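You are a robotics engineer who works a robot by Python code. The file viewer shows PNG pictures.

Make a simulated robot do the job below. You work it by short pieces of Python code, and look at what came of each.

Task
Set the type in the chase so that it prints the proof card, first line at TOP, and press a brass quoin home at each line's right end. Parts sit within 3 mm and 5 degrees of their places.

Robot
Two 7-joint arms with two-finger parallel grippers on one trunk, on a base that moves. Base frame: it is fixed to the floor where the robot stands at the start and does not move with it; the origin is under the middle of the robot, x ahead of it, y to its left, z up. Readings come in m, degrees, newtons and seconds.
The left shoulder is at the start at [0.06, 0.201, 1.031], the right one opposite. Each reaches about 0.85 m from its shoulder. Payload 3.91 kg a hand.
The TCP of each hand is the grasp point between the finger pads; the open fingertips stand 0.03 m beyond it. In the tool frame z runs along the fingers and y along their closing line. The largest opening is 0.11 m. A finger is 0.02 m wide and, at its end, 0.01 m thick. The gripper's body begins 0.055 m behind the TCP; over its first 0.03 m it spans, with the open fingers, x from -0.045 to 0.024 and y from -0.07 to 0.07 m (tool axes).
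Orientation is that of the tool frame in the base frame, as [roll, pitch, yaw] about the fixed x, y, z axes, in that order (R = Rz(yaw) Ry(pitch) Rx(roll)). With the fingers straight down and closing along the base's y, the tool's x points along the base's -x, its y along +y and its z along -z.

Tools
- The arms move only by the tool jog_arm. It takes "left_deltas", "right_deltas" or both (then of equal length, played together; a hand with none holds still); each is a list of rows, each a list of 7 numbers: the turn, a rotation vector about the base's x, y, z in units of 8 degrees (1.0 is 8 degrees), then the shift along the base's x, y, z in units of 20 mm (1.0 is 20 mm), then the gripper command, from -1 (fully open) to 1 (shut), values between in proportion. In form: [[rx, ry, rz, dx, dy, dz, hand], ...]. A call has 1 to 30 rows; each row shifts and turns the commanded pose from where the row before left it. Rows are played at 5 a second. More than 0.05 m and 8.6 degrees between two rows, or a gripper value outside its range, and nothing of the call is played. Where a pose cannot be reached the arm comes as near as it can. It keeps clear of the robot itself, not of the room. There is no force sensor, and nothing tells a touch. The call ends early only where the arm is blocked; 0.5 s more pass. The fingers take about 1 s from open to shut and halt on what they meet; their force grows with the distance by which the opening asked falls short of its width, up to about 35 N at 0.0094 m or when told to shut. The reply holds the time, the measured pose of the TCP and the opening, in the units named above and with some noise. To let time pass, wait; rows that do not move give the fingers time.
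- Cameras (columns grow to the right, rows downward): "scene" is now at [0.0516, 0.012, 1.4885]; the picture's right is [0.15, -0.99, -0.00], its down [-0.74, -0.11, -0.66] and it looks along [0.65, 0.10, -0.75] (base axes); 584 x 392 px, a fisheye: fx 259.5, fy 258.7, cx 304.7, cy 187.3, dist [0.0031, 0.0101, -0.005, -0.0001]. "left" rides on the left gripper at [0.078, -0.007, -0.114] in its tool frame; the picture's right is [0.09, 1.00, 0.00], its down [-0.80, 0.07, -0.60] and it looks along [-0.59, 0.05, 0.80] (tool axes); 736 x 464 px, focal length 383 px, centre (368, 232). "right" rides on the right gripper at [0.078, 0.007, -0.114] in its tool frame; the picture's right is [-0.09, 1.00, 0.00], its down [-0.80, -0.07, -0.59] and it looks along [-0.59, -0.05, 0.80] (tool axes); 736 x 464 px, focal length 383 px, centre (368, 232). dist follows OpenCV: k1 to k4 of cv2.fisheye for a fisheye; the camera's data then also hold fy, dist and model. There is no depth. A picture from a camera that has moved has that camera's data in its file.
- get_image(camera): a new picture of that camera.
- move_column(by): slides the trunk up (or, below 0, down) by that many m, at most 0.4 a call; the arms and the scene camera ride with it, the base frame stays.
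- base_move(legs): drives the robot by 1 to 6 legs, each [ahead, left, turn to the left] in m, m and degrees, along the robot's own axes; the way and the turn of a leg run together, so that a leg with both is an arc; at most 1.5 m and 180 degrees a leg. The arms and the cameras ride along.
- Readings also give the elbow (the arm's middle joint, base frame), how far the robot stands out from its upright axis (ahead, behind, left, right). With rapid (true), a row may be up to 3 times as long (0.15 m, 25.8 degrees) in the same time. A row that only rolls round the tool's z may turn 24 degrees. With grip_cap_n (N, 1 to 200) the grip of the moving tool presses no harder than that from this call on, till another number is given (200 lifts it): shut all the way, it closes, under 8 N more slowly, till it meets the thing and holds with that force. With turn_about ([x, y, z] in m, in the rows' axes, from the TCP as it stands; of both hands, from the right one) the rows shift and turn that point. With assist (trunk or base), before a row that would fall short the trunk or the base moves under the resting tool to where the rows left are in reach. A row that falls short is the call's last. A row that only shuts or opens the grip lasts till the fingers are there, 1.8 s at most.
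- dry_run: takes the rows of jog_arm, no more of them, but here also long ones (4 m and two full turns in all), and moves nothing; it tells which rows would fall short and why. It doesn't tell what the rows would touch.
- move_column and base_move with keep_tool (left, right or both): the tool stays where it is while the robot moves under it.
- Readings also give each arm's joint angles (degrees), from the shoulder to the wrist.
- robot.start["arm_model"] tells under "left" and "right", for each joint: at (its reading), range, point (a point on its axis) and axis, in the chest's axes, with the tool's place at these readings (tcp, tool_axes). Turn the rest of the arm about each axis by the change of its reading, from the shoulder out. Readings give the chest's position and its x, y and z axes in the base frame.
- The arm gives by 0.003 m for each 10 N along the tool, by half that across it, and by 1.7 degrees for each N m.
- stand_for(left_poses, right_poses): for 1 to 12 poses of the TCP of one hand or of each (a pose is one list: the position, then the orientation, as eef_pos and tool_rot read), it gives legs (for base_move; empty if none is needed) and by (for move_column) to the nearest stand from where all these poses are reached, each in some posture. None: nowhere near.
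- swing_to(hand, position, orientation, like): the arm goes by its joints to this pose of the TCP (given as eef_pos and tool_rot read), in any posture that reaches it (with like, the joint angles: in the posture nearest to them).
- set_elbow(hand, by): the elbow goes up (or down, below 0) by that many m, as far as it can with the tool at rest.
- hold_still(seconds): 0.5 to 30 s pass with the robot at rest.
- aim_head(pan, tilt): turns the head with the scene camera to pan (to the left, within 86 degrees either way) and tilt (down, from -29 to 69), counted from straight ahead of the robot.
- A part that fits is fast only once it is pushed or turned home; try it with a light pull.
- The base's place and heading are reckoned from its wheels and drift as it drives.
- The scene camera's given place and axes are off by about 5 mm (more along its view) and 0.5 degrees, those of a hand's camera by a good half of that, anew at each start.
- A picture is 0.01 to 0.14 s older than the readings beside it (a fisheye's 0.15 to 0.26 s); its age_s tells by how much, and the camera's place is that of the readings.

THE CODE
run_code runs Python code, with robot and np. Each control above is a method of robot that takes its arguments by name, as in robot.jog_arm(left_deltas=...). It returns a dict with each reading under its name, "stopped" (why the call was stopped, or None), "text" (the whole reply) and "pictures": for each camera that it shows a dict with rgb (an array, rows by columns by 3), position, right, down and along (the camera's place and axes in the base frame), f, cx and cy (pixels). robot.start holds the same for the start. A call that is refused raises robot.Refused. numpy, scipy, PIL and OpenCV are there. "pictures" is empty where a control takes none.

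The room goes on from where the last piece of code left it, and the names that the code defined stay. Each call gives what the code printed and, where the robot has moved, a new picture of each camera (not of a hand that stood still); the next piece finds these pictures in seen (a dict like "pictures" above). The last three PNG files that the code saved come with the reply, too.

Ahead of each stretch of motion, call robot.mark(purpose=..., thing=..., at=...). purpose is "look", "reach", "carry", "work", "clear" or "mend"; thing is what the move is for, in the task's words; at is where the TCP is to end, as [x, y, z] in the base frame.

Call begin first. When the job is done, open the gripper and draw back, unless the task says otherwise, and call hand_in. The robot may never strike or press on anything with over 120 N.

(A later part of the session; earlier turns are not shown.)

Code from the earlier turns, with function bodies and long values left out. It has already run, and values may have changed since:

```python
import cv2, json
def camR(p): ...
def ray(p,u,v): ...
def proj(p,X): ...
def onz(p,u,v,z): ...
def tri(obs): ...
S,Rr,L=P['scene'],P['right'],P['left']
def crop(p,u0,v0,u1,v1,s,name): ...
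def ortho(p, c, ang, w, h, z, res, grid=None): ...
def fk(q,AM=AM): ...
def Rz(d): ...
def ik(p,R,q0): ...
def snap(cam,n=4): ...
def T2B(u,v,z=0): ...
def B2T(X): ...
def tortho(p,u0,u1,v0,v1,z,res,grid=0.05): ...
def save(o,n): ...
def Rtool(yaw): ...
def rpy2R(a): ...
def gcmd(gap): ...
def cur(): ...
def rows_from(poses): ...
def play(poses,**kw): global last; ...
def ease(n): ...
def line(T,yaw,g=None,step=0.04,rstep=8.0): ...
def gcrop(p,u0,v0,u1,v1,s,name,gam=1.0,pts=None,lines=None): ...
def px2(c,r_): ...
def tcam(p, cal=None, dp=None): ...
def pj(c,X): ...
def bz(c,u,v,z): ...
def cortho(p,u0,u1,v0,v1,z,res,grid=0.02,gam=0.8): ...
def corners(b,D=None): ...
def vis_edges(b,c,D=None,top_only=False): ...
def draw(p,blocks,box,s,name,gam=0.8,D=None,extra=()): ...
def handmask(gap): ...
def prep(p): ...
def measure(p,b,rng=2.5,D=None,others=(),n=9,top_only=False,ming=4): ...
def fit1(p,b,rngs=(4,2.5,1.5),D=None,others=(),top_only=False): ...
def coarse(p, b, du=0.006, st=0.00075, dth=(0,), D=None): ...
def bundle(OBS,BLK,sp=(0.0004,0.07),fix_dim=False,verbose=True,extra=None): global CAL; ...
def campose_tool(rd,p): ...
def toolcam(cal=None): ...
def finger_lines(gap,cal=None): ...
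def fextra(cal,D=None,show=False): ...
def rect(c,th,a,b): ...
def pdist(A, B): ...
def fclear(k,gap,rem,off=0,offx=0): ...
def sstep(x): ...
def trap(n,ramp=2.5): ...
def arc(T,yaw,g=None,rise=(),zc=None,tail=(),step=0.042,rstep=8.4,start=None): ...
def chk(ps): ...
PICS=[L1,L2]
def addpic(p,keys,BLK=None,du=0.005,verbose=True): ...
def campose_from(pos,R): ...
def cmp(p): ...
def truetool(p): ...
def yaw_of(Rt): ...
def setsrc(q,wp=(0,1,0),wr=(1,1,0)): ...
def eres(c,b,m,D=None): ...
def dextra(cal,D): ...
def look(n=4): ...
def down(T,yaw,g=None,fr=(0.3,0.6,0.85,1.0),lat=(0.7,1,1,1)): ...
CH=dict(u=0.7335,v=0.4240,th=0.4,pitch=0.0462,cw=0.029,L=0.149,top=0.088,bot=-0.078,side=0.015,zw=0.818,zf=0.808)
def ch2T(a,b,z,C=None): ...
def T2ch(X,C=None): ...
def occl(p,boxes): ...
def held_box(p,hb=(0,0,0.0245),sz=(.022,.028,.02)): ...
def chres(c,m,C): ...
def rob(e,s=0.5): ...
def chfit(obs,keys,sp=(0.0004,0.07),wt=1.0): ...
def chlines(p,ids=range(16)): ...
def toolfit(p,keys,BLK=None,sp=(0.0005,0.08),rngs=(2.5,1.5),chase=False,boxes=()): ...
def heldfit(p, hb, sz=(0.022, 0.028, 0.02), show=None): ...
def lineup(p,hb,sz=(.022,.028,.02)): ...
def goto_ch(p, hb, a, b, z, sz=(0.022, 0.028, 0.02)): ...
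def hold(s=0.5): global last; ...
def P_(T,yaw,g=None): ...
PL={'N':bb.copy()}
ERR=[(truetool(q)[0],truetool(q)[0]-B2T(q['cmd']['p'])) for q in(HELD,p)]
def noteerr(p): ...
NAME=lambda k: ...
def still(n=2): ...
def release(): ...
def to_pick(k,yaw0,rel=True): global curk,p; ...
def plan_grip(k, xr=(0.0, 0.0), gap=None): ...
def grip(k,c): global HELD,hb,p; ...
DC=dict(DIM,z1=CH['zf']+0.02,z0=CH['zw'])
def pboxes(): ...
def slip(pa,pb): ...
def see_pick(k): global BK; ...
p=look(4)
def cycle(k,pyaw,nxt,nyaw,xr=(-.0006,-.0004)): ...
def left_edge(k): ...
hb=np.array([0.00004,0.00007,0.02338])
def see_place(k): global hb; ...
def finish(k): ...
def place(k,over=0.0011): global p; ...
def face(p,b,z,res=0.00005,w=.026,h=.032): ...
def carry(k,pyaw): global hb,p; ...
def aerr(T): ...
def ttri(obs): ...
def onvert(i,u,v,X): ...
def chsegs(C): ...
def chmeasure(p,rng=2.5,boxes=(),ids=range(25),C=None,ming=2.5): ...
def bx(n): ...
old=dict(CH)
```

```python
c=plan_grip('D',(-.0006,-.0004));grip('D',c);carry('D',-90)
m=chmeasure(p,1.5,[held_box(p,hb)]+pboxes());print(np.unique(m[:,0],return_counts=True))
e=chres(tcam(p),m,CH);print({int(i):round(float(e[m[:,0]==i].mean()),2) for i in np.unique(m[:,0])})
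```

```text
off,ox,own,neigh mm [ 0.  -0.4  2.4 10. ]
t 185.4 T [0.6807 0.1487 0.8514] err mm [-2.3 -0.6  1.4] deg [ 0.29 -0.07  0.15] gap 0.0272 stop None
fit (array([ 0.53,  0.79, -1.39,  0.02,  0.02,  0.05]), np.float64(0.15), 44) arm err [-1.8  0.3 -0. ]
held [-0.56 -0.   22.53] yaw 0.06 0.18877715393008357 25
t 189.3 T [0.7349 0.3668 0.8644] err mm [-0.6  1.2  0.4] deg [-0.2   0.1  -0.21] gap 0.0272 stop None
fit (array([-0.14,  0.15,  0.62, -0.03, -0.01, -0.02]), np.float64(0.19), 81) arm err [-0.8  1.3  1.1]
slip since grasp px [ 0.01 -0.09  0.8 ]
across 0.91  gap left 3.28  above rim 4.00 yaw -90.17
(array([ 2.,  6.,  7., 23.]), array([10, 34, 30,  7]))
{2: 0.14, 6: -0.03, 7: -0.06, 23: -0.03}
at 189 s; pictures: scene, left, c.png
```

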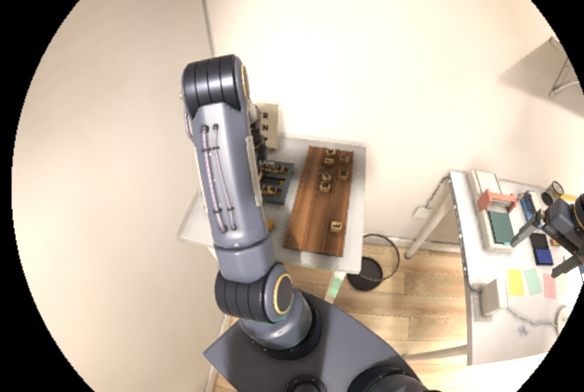

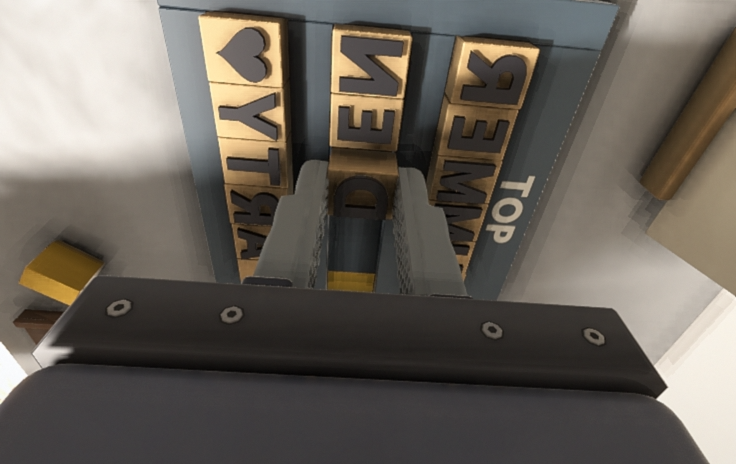

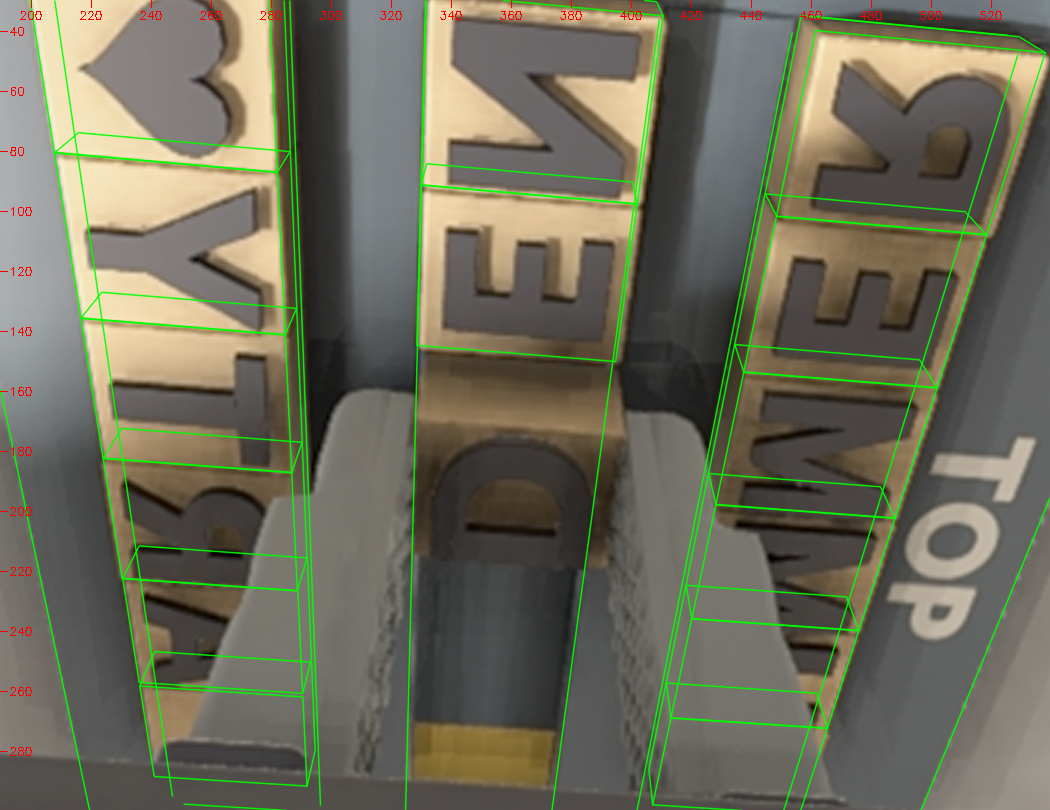

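```python
place('D');print(to_pick('R2',-8))
```

```text
t 191.1 T [0.7338 0.3705 0.8509] err mm [-0.6  0.7  1.6] deg [-0.3   0.1   0.22] gap 0.0272 stop None
fit (array([ 0.46,  0.  , -0.41, -0.03, -0.03, -0.01]), np.float64(0.21), 81) arm err [-0.2  0.6  1.3]
SEAT across 0.47 gap left -0.17 above floor 0.04 yaw -89.62 slip px [ 0.1  -0.16  0.86]
t 191.9 T [0.7333 0.371  0.8489] err mm [-1.1  1.2 -0.4] deg [-0.3   0.1   0.22] gap 0.0331 stop None
t 195.6 T [0.7334 0.1425 0.8645] err mm [-1.4  1.6  1. ] deg [ 0.14  0.28 -0.32] gap 0.0331 stop None
fit (array([-0.08, -0.29, -0.18, -0.01,  0.01,  0.  ]), np.float64(0.14), 120) arm err [-1.5  1.3  0.8]
A1 [ 0.03 -0.02 -0.17] 0.14 60
R2 [-0.03 -0.01 -0.69] 0.13 59
True
at 196 s; pictures: scene, left, b.png, a.png
```

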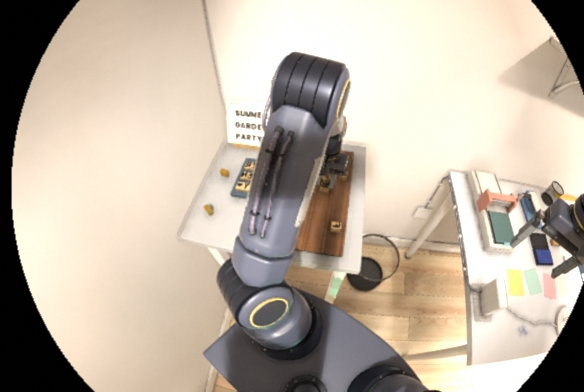

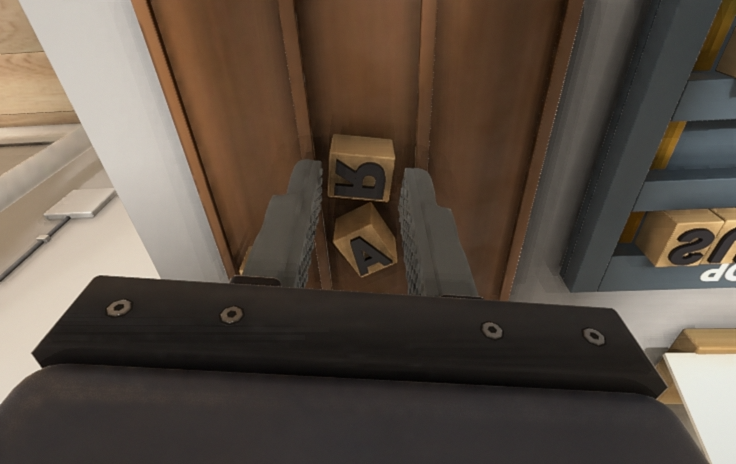

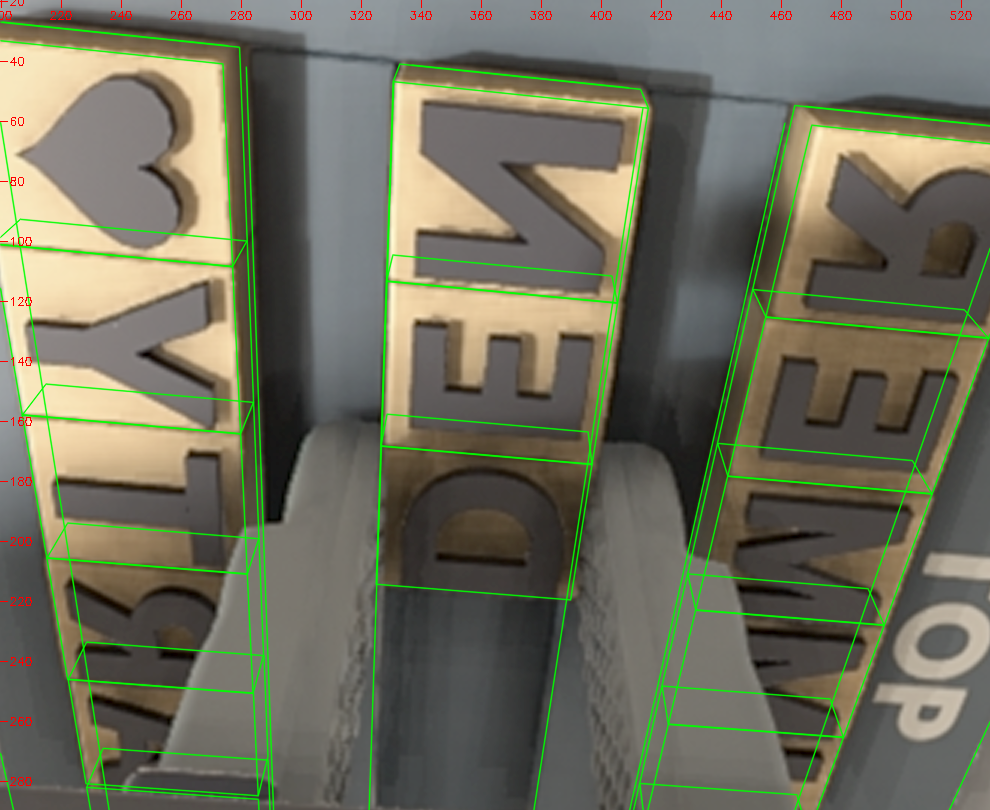

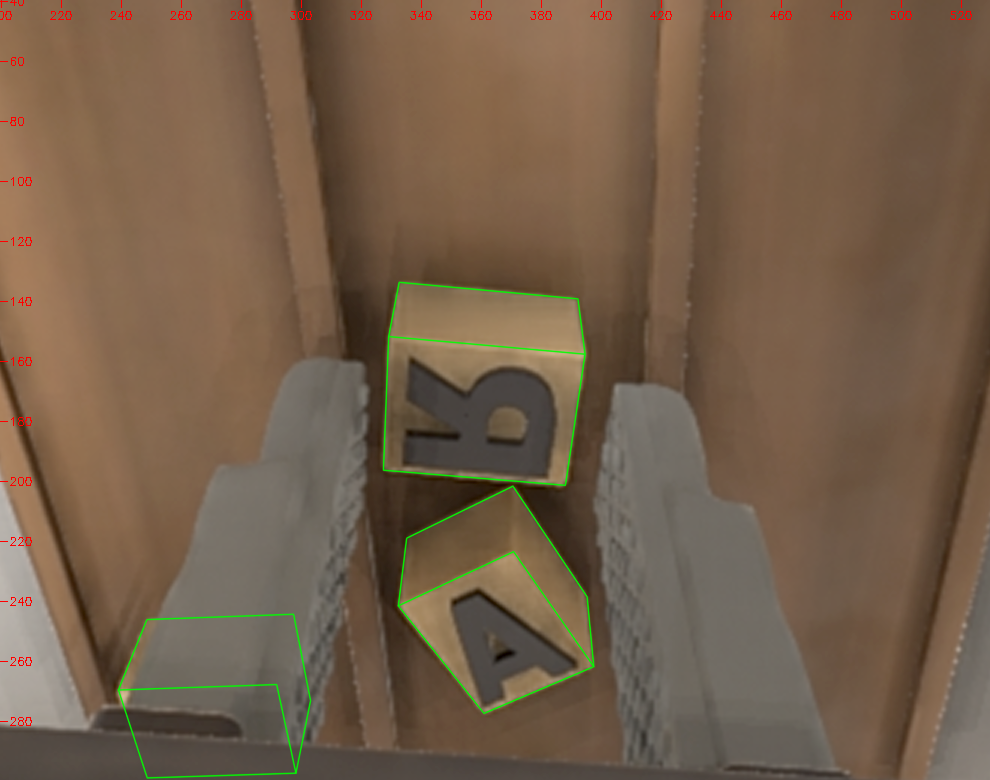

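```python
cycle('R2',-90,'A1',-63)
```

```text
off,ox,own,neigh mm [ 0.   -0.4   2.55 10.  ]
t 197.4 T [0.7353 0.1391 0.8526] err mm [-0.1 -1.   2.5] deg [ 0.18 -0.13  0.26] gap 0.0272 stop None
fit (array([-0.9 ,  0.49, -0.93,  0.01,  0.04,  0.01]), np.float64(0.17), 42) arm err [-1.1 -0.4  1.5]
held [ 1.03  0.04 24.17] yaw -0.1 0.1462174508493008 39
t 201.5 T [0.7335 0.3438 0.8657] err mm [-1.   1.7 -0. ] deg [-0.2   0.1   0.19] gap 0.0272 stop None
fit (array([-0.1 , -0.15,  0.91, -0.04, -0.01, -0.02]), np.float64(0.19), 89) arm err [-1.2  1.5  1. ]
slip since grasp px [-0.04 -0.04  0.85]
across -0.18  gap left 3.07  above rim 3.95 yaw -89.77
t 203.2 T [0.7335 0.3449 0.8519] err mm [-1.3 -1.1  0.9] deg [-0.4   0.21 -0.08] gap 0.0272 stop None
fit (array([ 0.65,  1.16,  0.25,  0.01, -0.03, -0.01]), np.float64(0.24), 73) arm err [-0.6  0.   1.2]
SEAT across 0.56 gap left 0.61 above floor -0.01 yaw -90.25 slip px [ 0.02 -0.04  0.93]
t 204.0 T [0.7345 0.3475 0.8527] err mm [-0.4  1.5  1.7] deg [-0.4   0.2   0.02] gap 0.033 stop None
t 206.7 T [0.7766 0.1397 0.8618] err mm [-0.4 -1.2 -1.2] deg [0.27 0.36 0.05] gap 0.033 stop None
fit (array([ 0.25,  1.51,  0.54,  0.04, -0.02,  0.05]), np.float64(0.13), 186) arm err [-0.   0.5 -0.7]
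A1 [ 0.07 -0.    0.08] 0.11 51
confirmed True
at 207 s; pictures: scene, left, c.png, b.png, a.png
```

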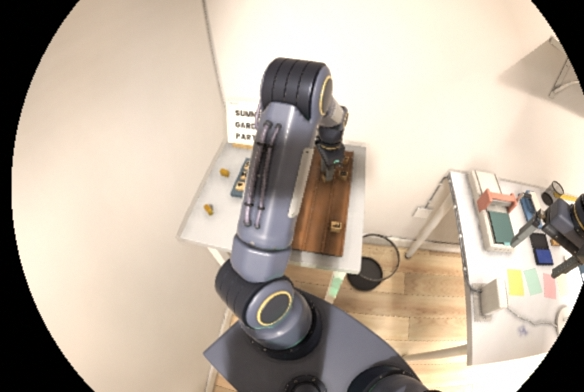

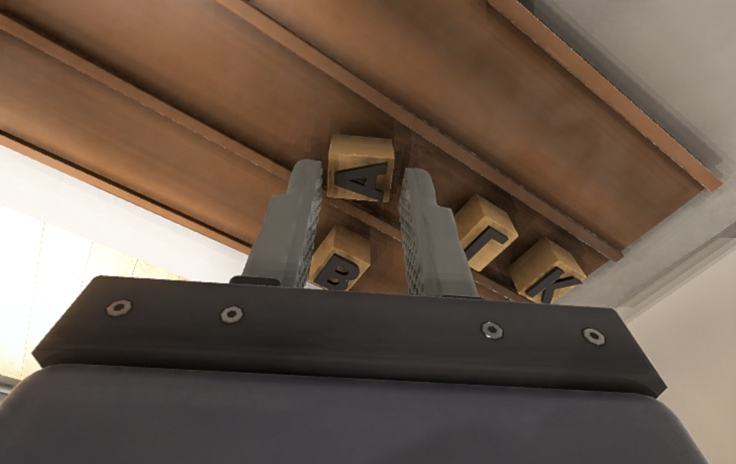

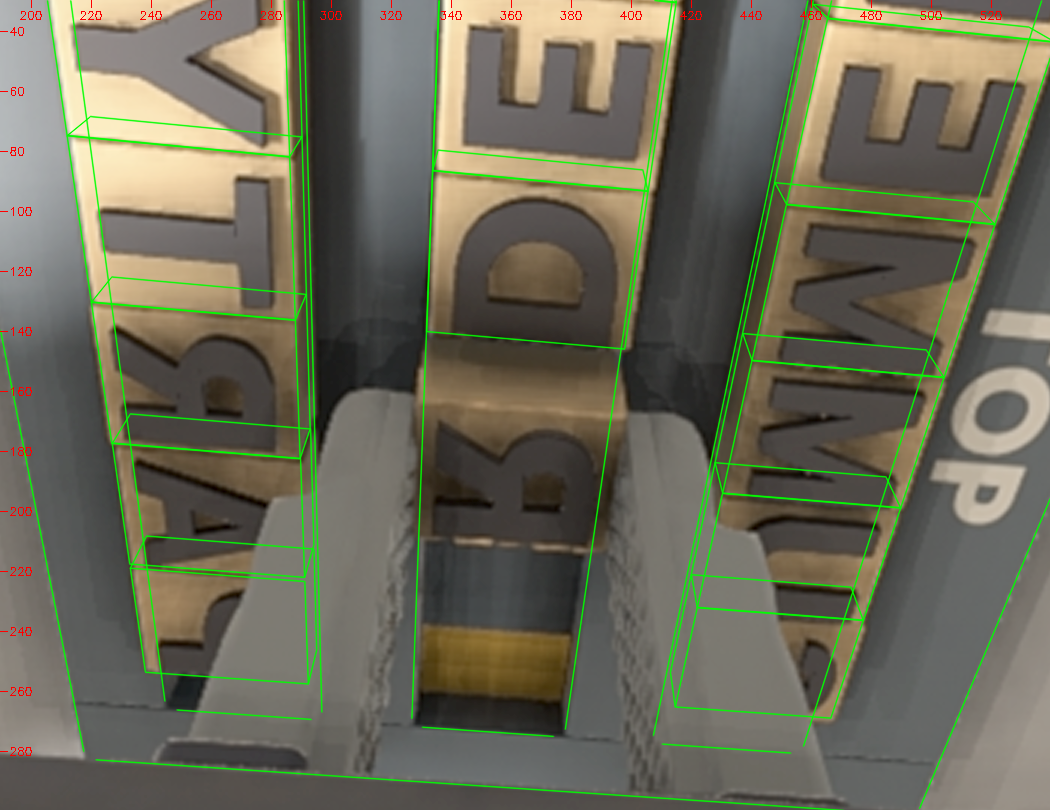

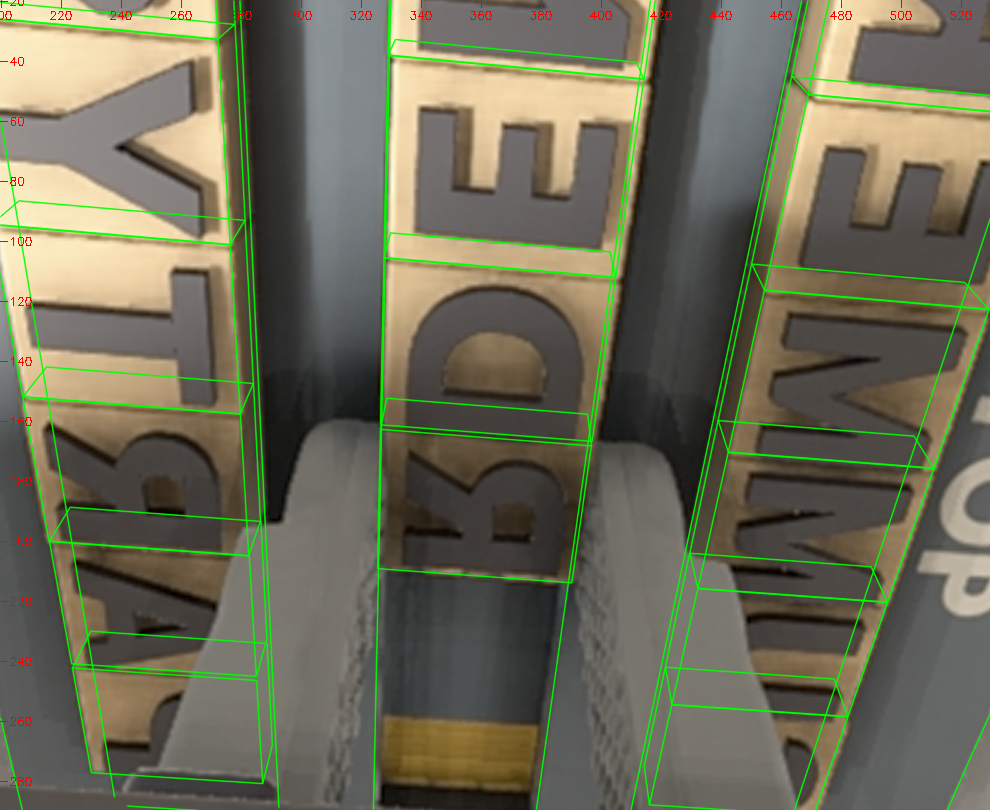

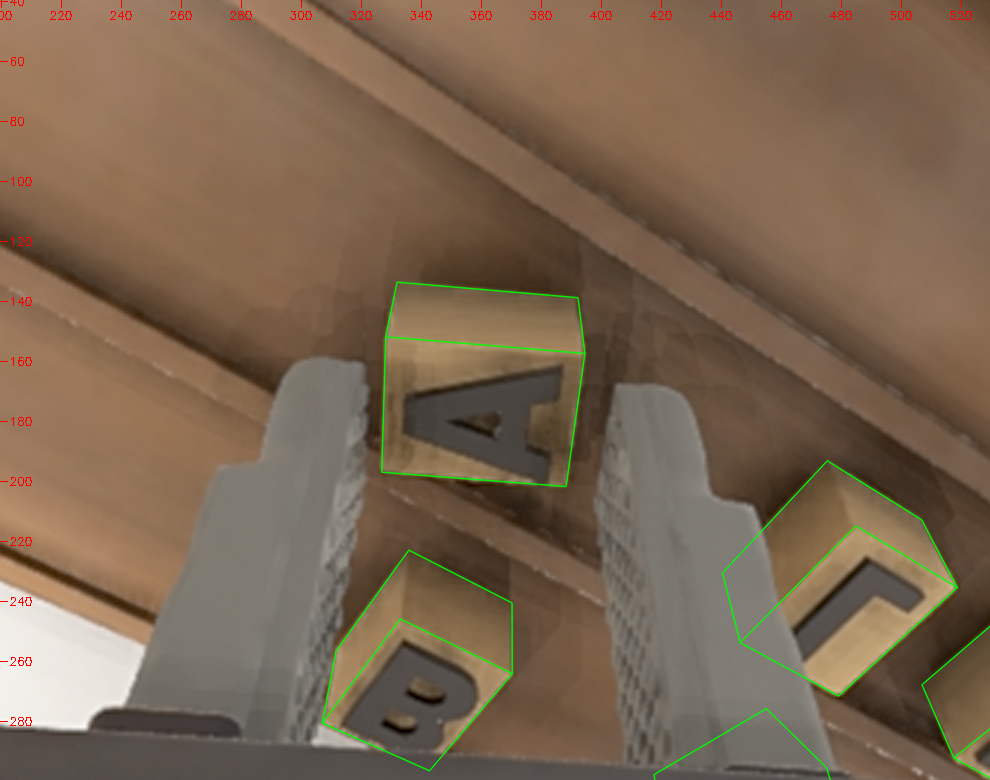

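```python
cycle('A1',90,'G',-16)
```

```text
off,ox,own,neigh mm [ 0.  -0.4  2.5 10. ]
t 208.6 T [0.7754 0.1405 0.8534] err mm [-0.3 -0.9  1.8] deg [ 0.18 -0.13  0.08] gap 0.0271 stop None
fit (array([-0.57,  0.99, -1.24,  0.05,  0.03,  0.01]), np.float64(0.11), 128) arm err [-1.   0.2  0.5]
held [-1.29 -0.04 24.63] yaw 0.46 0.10674925318157528 33
t 214.3 T [0.7336 0.3204 0.8669] err mm [-0.7  1.   0.6] deg [ 0.1  -0.   -0.01] gap 0.0271 stop None
fit (array([ 1.13, -0.49,  0.22,  0.  , -0.01,  0.02]), np.float64(0.32), 166) arm err [0.4 0.6 0.9]
slip since grasp px [-0.02  0.01  0.83]
across 1.32  gap left 3.62  above rim 3.95 yaw 90.10
t 216.0 T [0.7332 0.3256 0.8525] err mm [0.4 1.1 1. ] deg [-0.   -0.   -0.01] gap 0.0271 stop None
fit (array([-0.14, -0.77,  0.62,  0.02,  0.01, -0.04]), np.float64(0.31), 150) arm err [0.3 0.4 1.7]
SEAT across -0.29 gap left -0.69 above floor 0.55 yaw 89.93 slip px [0.03 0.03 0.98]
t 217.2 T [0.7324 0.326  0.8518] err mm [-0.4  1.5  0.3] deg [-0.   -0.   -0.01] gap 0.0329 stop None
t 221.4 T [0.8703 0.0906 0.8644] err mm [0.1 1.2 0.7] deg [0.28 0.23 0.17] gap 0.0329 stop None
fit (array([ 1.33, -1.17, -0.53, -0.03, -0.03, -0.01]), np.float64(0.15), 193) arm err [1.4 0.  0.2]
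G [-0.02 -0.09 -0.43] 0.13 60
confirmed True
at 221 s; pictures: scene, left, c.png, b.png, a.png
```

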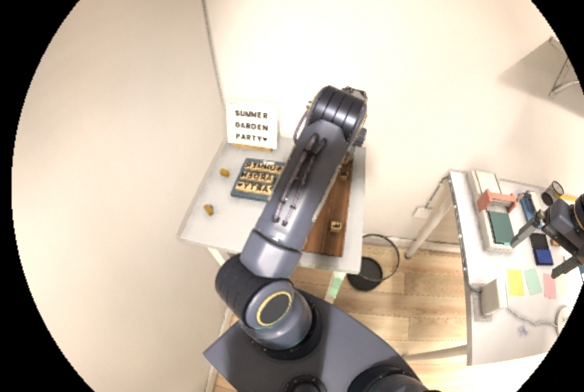

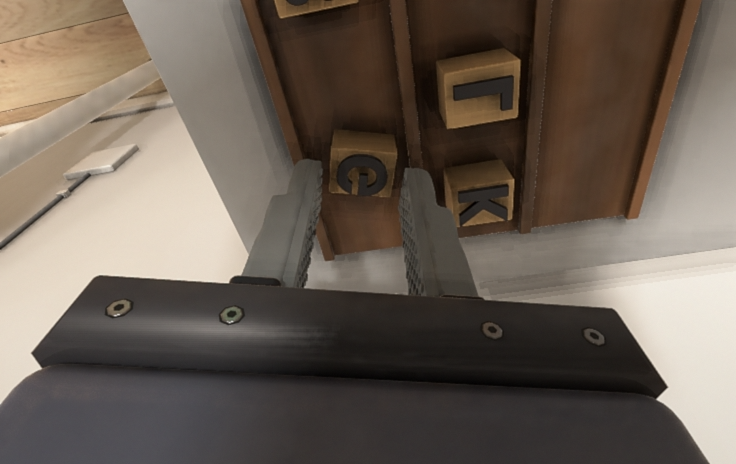

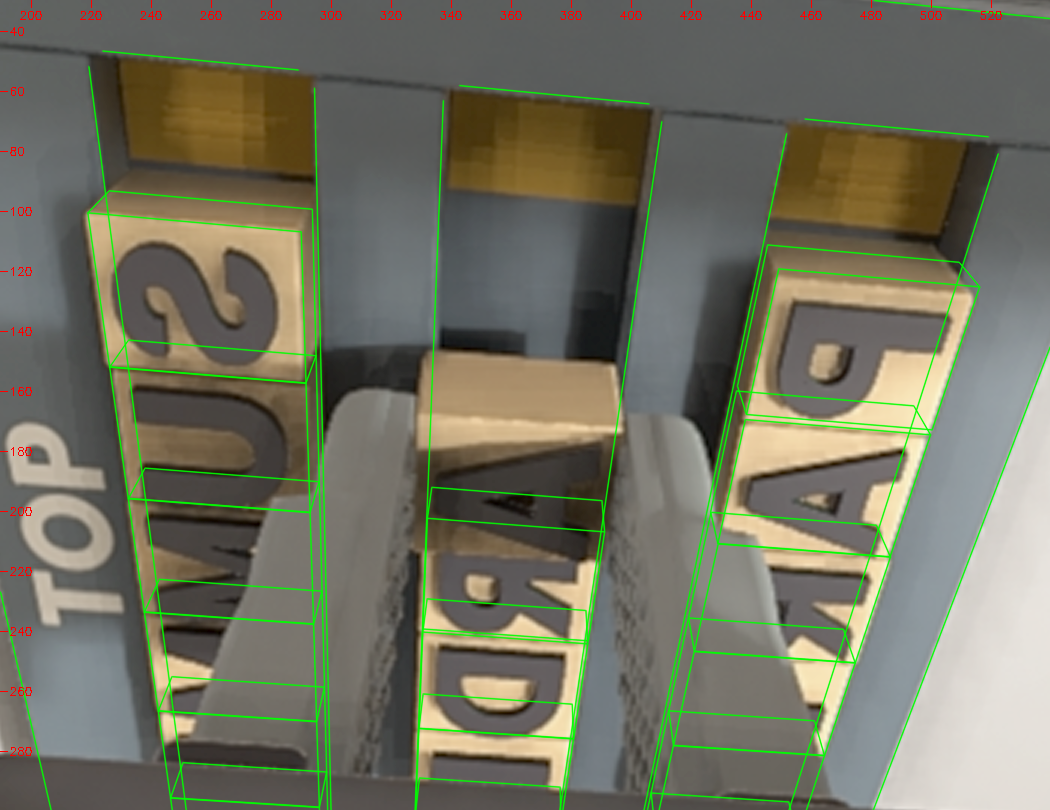

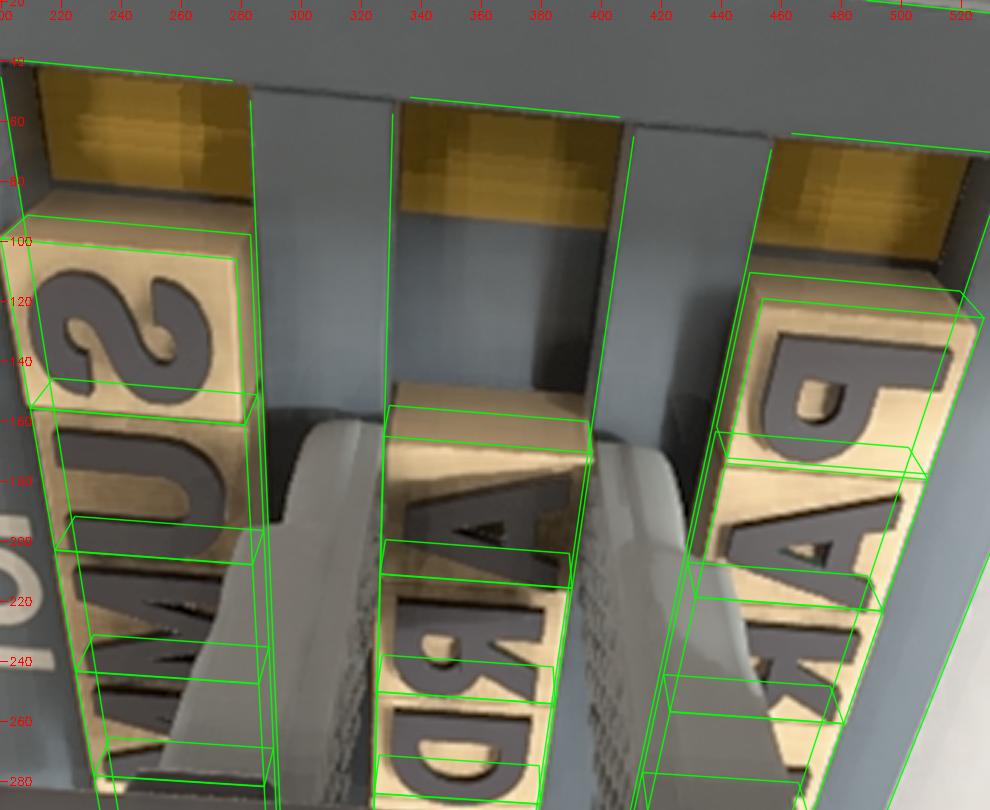

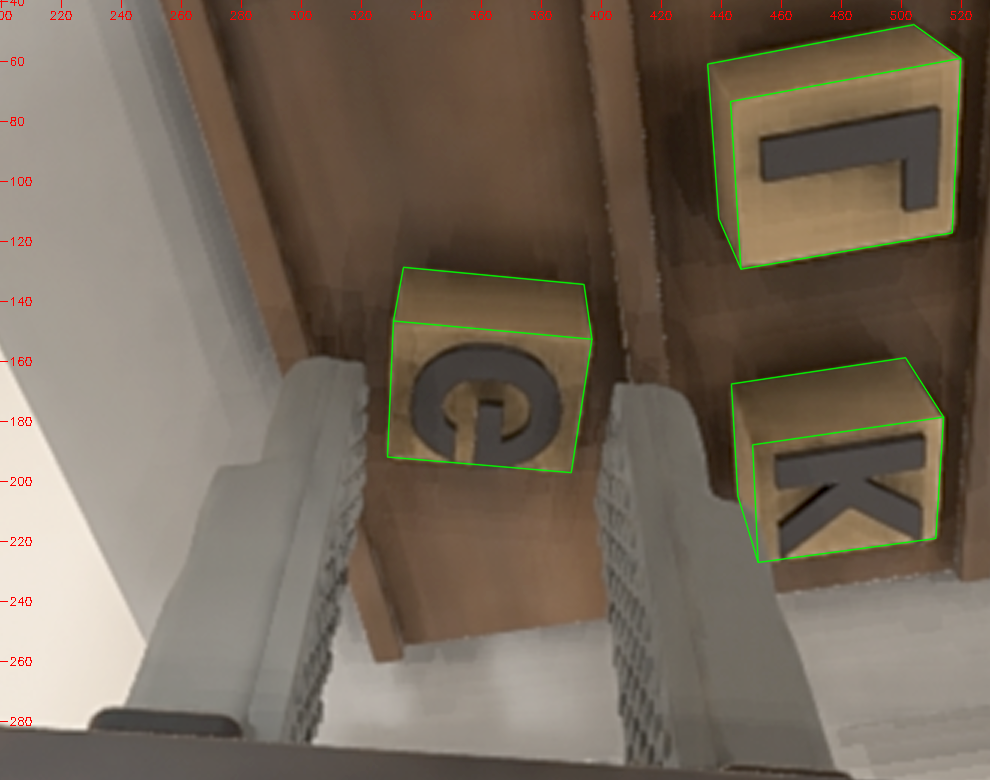

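```python
S3=snap('scene',6)
cycle('G',90,None,0)
save(tortho(S3,0.5,0.92,0.22,0.62,0.827,0.0004),'a.png')
```

```text
off,ox,own,neigh mm [ 0.   -0.4   2.45 10.  ]
t 223.3 T [0.8691 0.0908 0.8511] err mm [1.3 0.7 0.4] deg [0.18 0.26 0.18] gap 0.0272 stop None
fit (array([-0.02,  0.17, -0.32,  0.01, -0.  ,  0.01]), np.float64(0.16), 131) arm err [1.3 0.9 0.1]
held [-0.84 -0.01 23.34] yaw 0.11 0.10637794310193553 26
t 228.0 T [0.7344 0.2978 0.8662] err mm [ 1.  -0.9  1.3] deg [ 0.2   0.2  -0.01] gap 0.0272 stop None
fit (array([-0.69,  0.85,  0.28,  0.04,  0.02,  0.04]), np.float64(0.24), 143) arm err [0.2 0.  1.6]
slip since grasp px [0.02 0.15 0.82]
across 0.22  gap left 3.81  above rim 4.66 yaw 90.02
t 229.7 T [0.7332 0.303  0.8506] err mm [ 0.1 -0.4  0.9] deg [0.2  0.1  0.01] gap 0.0272 stop None
fit (array([ 0.04, -0.37,  0.95,  0.  , -0.01,  0.02]), np.float64(0.26), 139) arm err [ 0.1 -0.7  1.9]
SEAT across -0.12 gap left -0.08 above floor 0.25 yaw 90.00 slip px [ 0.05 -0.14  0.91]
at 230 s; pictures: scene, left, c.png, b.png, a.png
```

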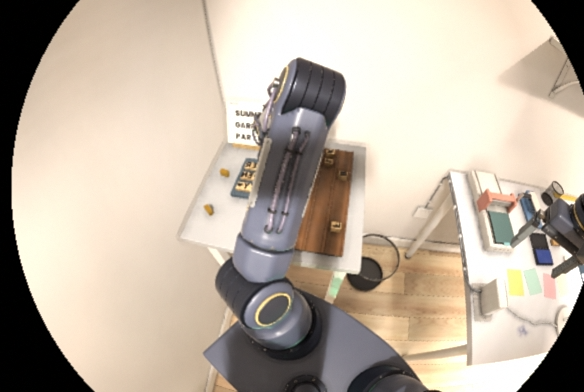

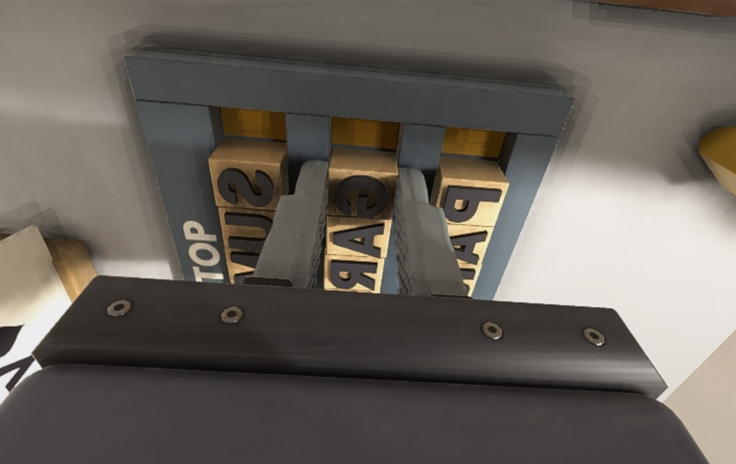

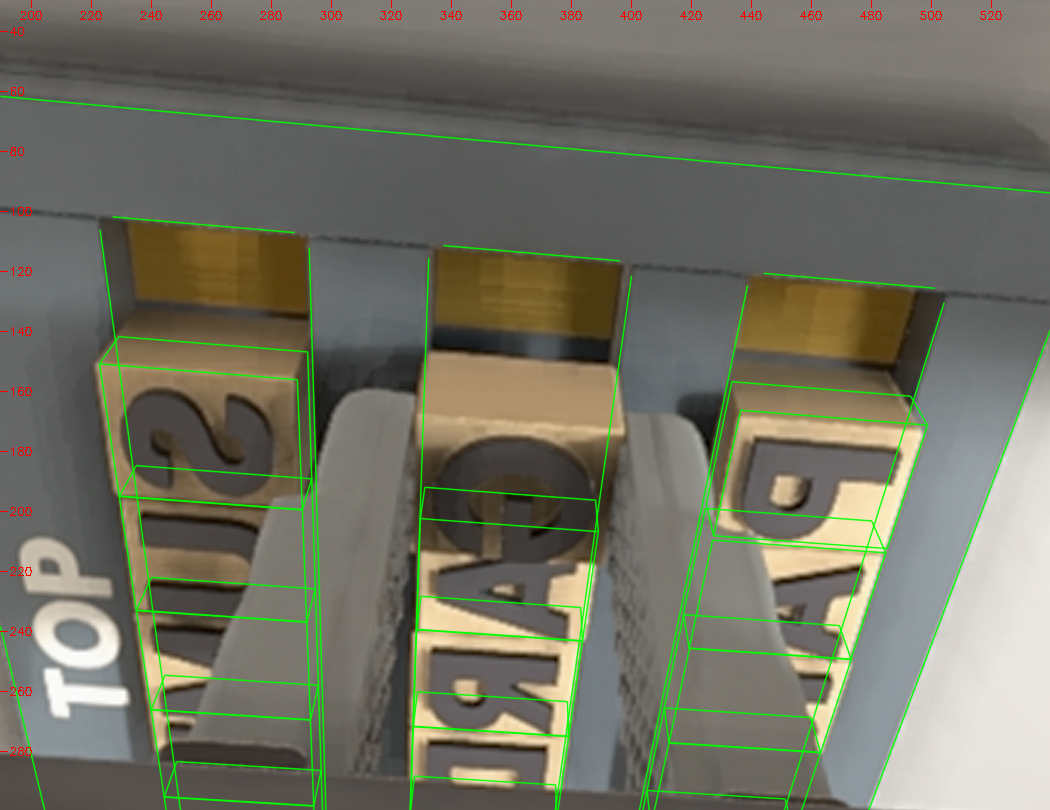

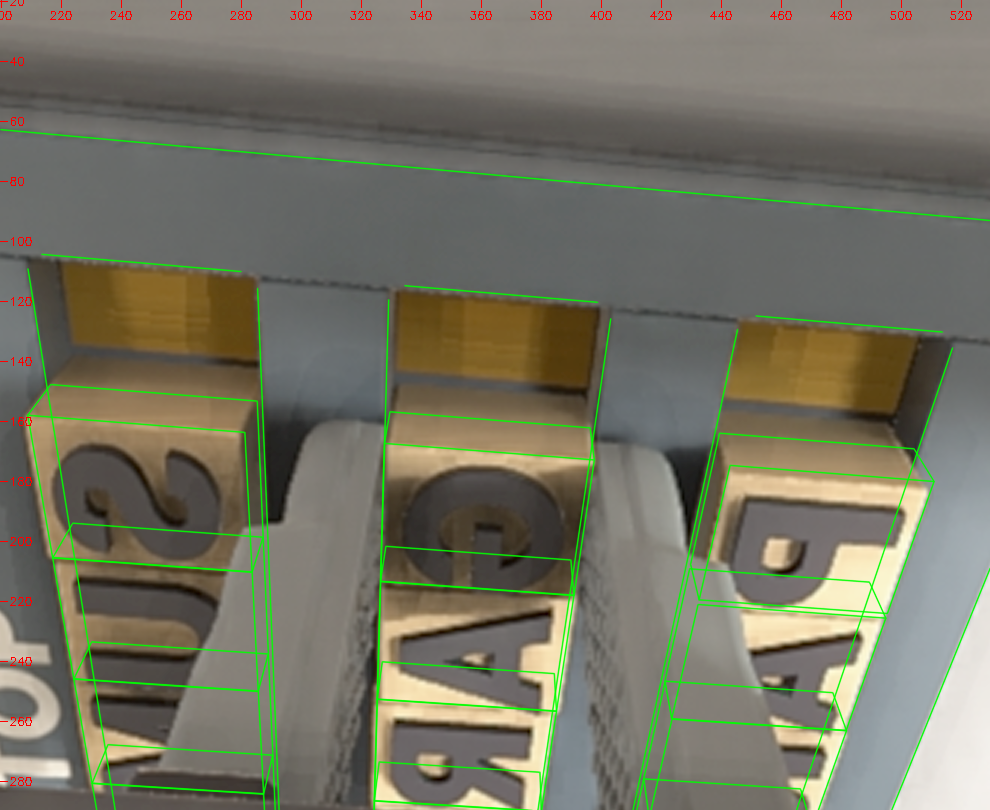

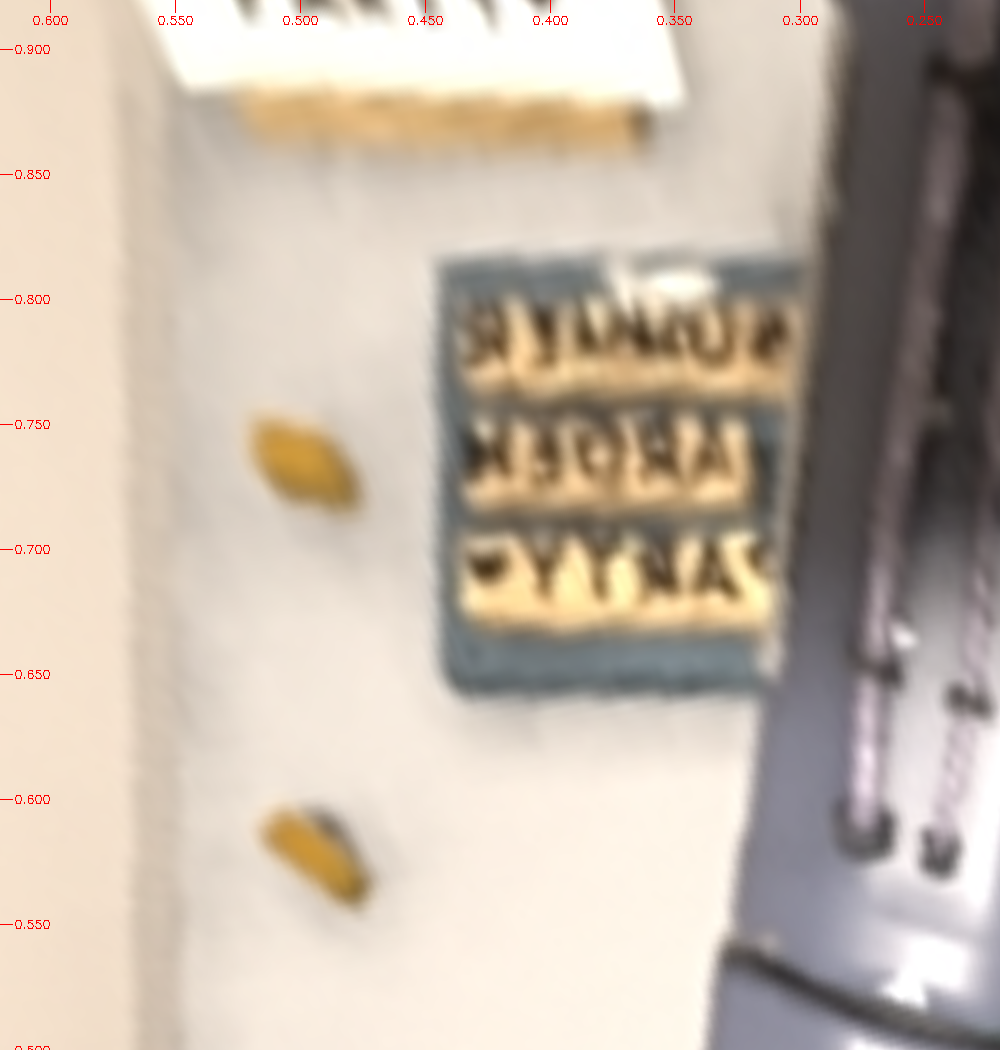

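```python
tiles=[]
for nm,Q in(('Q2',np.array([0.583,0.495,0.82])),('Q3',np.array([0.74,0.498,0.82]))):
    ims=[]
    for i,q in enumerate(PICS):
        prep(q);x=pj(tcam(q),Q)
        if 0<x[0]<736 and -15<x[1]<380 and ((Q-tcam(q)[0])@tcam(q)[1])[2]>0 and (x[1]<0 or not q['mask'][int(x[1]),int(x[0])]): ims.append((i,x.round()))
    print(nm,ims)
    for i,x in ims[:6]:
        u,v=int(x[0]),int(x[1]);tiles.append(gcrop(PICS[i],u-50,v-40,u+50,v+40,4,None,0.8));cv2.putText(tiles[-1],nm+' '+str(i),(300,310),0,0.7,(0,0,255),2)
while len(tiles)%4: tiles.append(tiles[0]*0)
save(np.vstack([np.hstack(tiles[j:j+4]) for j in range(0,len(tiles),4)]),'a.png')
```

```text
Q2 [(18, array([651., 341.])), (19, array([668., 355.]))]
Q3 []
at 230 s; pictures: a.png
```

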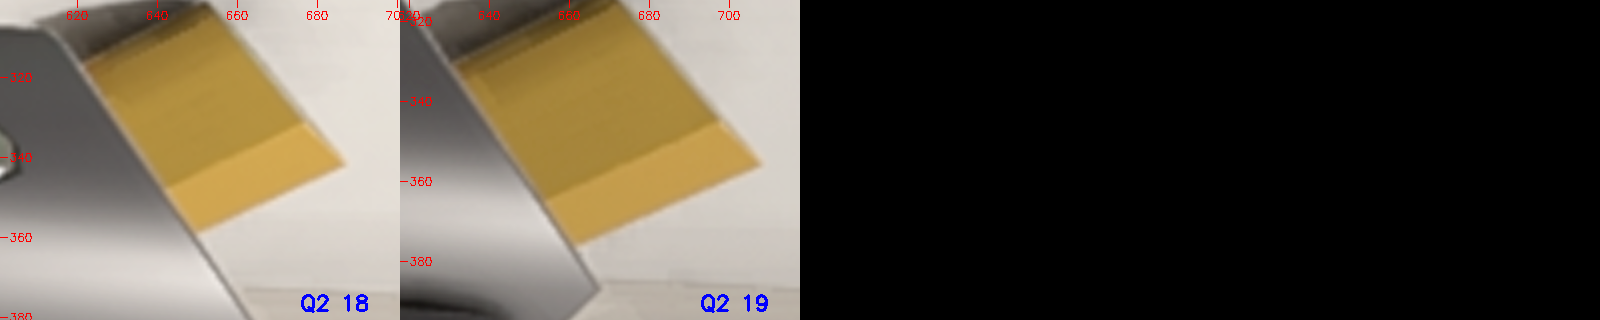

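```python
c18=tcam(PICS[18]);c19=tcam(PICS[19])
for c_,l in((c18,[(677.3,331),(687,341.7),(642,347.5),(650,359)]),(c19,[(698,344.5),(708.5,355.7),(654,365),(662,375.5)])):
    X=[bz(c_,*x,0.8278)[:2] for x in l];print(np.round(X,4),np.degrees(np.arctan2(*(X[2]-X[0])[::-1])),np.linalg.norm(X[1]-X[0]))
gcrop(PICS[20],470,100,700,230,5,'a.png',1.3)
gcrop(PICS[18],560,280,736,464,5,'b.png',1.3)
gcrop(PICS[48],520,0,736,464,2.4,'c.png',1.3)
```

```text
[[0.5822 0.4751]
 [0.5705 0.4844]
 [0.5954 0.4922]
 [0.5843 0.5032]] 52.12151204445691 0.014918357248714082
[[0.5816 0.4749]
 [0.5694 0.4842]
 [0.5964 0.4955]
 [0.5859 0.5054]] 54.36107239577962 0.015367756906444716
at 230 s; pictures: a.png, b.png, c.png
```

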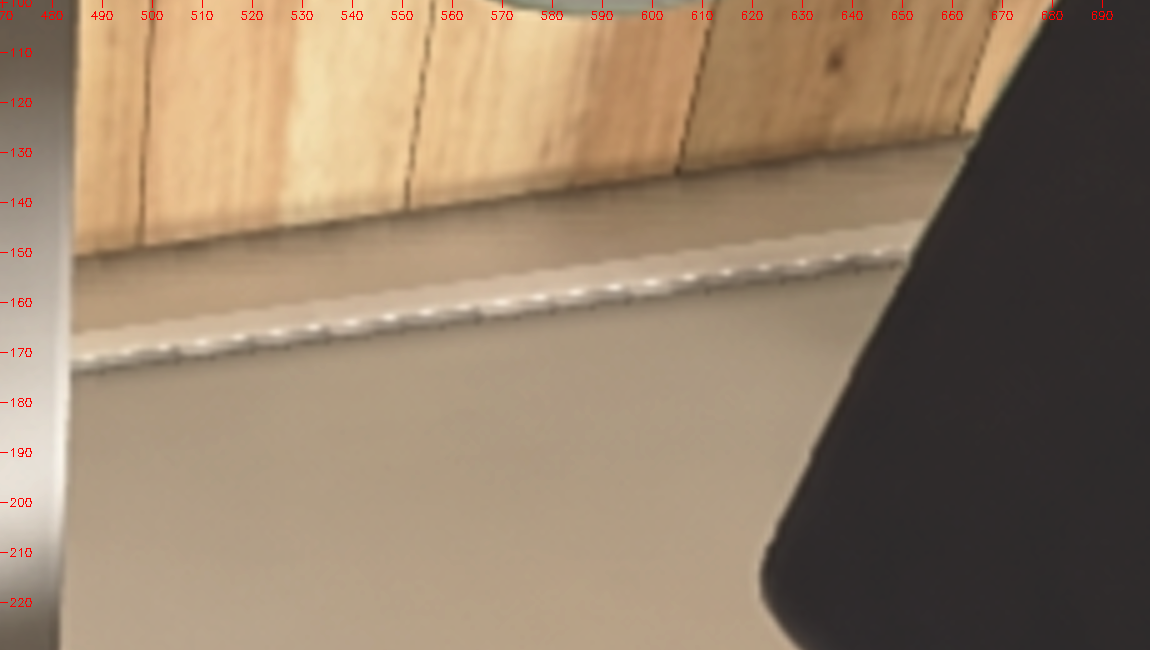

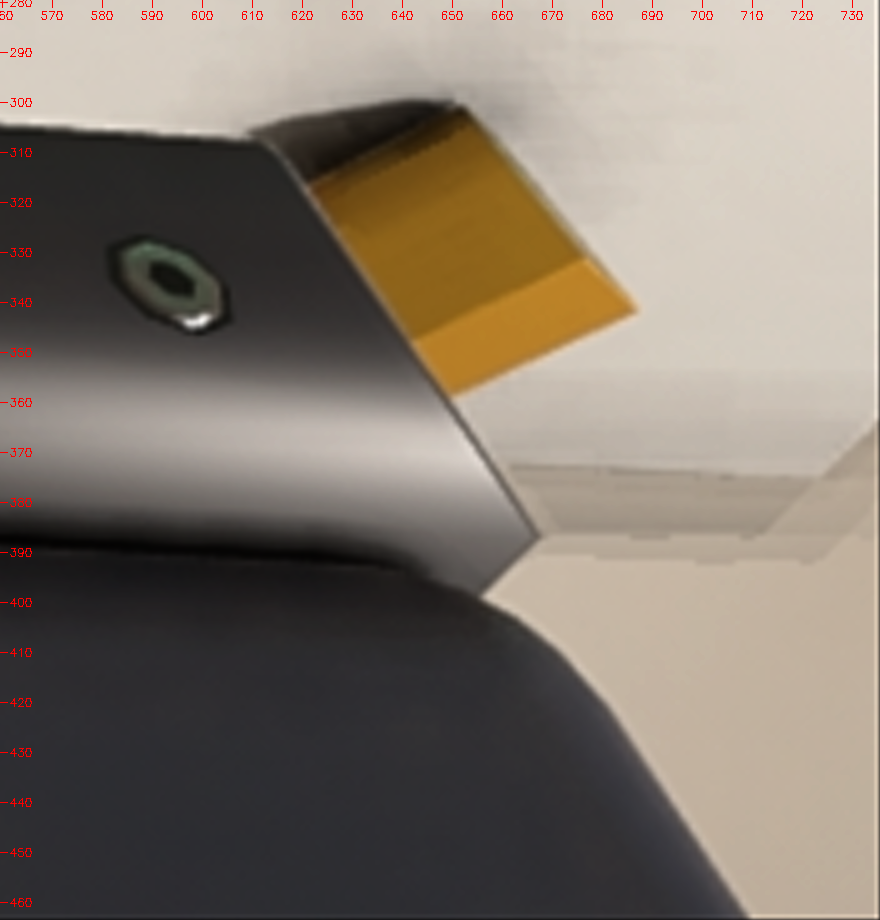

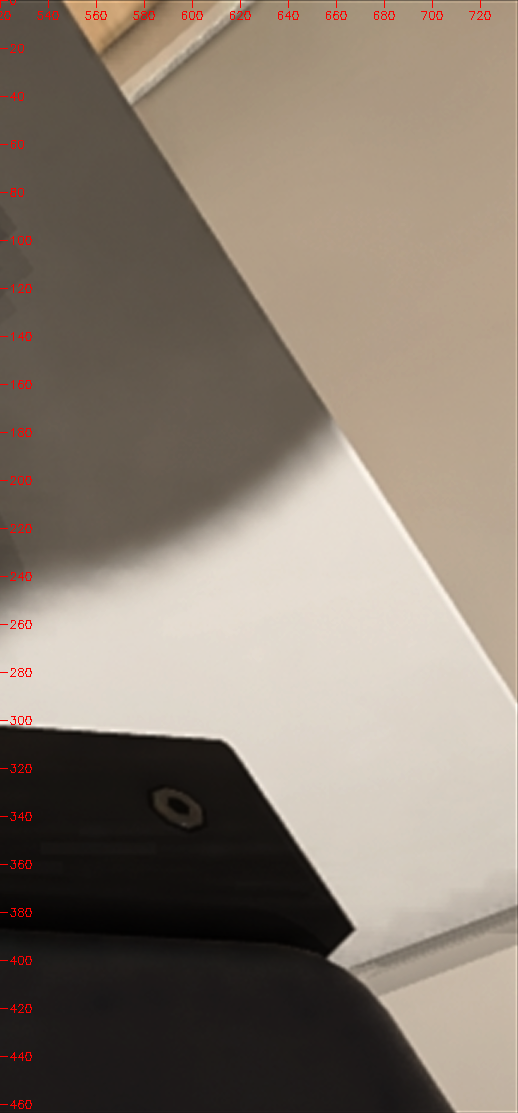

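```python
c20=tcam(PICS[20]);c48=tcam(PICS[48])
print('skirting',[bz(c20,*x,0.0).round(3) for x in((490,150.3),(551,141.8),(660,126.8))],bz(c48,565,21,0).round(3),bz(c48,595,1,0).round(3))
print('table edge',[bz(c18,*x,0.8035).round(3) for x in((665,372.5),(720,375))],[bz(c48,*x,0.8035).round(3) for x in((670,403),(733,378))])
# height of skirting from its front face, then the wall behind its top
def onv(c,u,v,V):
    t,R,f,cx,cy=c;d=R@[(u-cx)/f,(v-cy)/f,1];return t+d*(V-t[1])/d[1]
V=bz(c20,551,141.8,0)[1];top=onv(c20,551,157.5,V);print(top,bz(c20,551,164.5,top[2]))
a=gcrop(S3,210,160,240,190,20,None);b=gcrop(S,270,127,300,157,20,None);save(np.hstack([a,b]),'a.png')
o1=tortho(S3,0.69,0.79,0.45,0.55,0.828,0.0002,0.01)
TA=-19.;o2=tortho(S,0.71,0.81,0.43,0.53,0.828,0.0002,0.01);TA=-21.
save(np.hstack([o1,o2]),'b.png')
```

```text
skirting [array([0.261, 0.556, 0.   ]), array([0.099, 0.556, 0.   ]), array([-0.179,  0.557,  0.   ])] [ 0.301  0.562 -0.   ] [0.235 0.574 0.   ]
table edge [array([0.532, 0.551, 0.804]), array([0.487, 0.55 , 0.804])] [array([0.558, 0.55 , 0.804]), array([0.509, 0.547, 0.804])]
[0.131  0.5563 0.0859] [0.1285 0.5765 0.0859]
at 230 s; pictures: a.png, b.png
```

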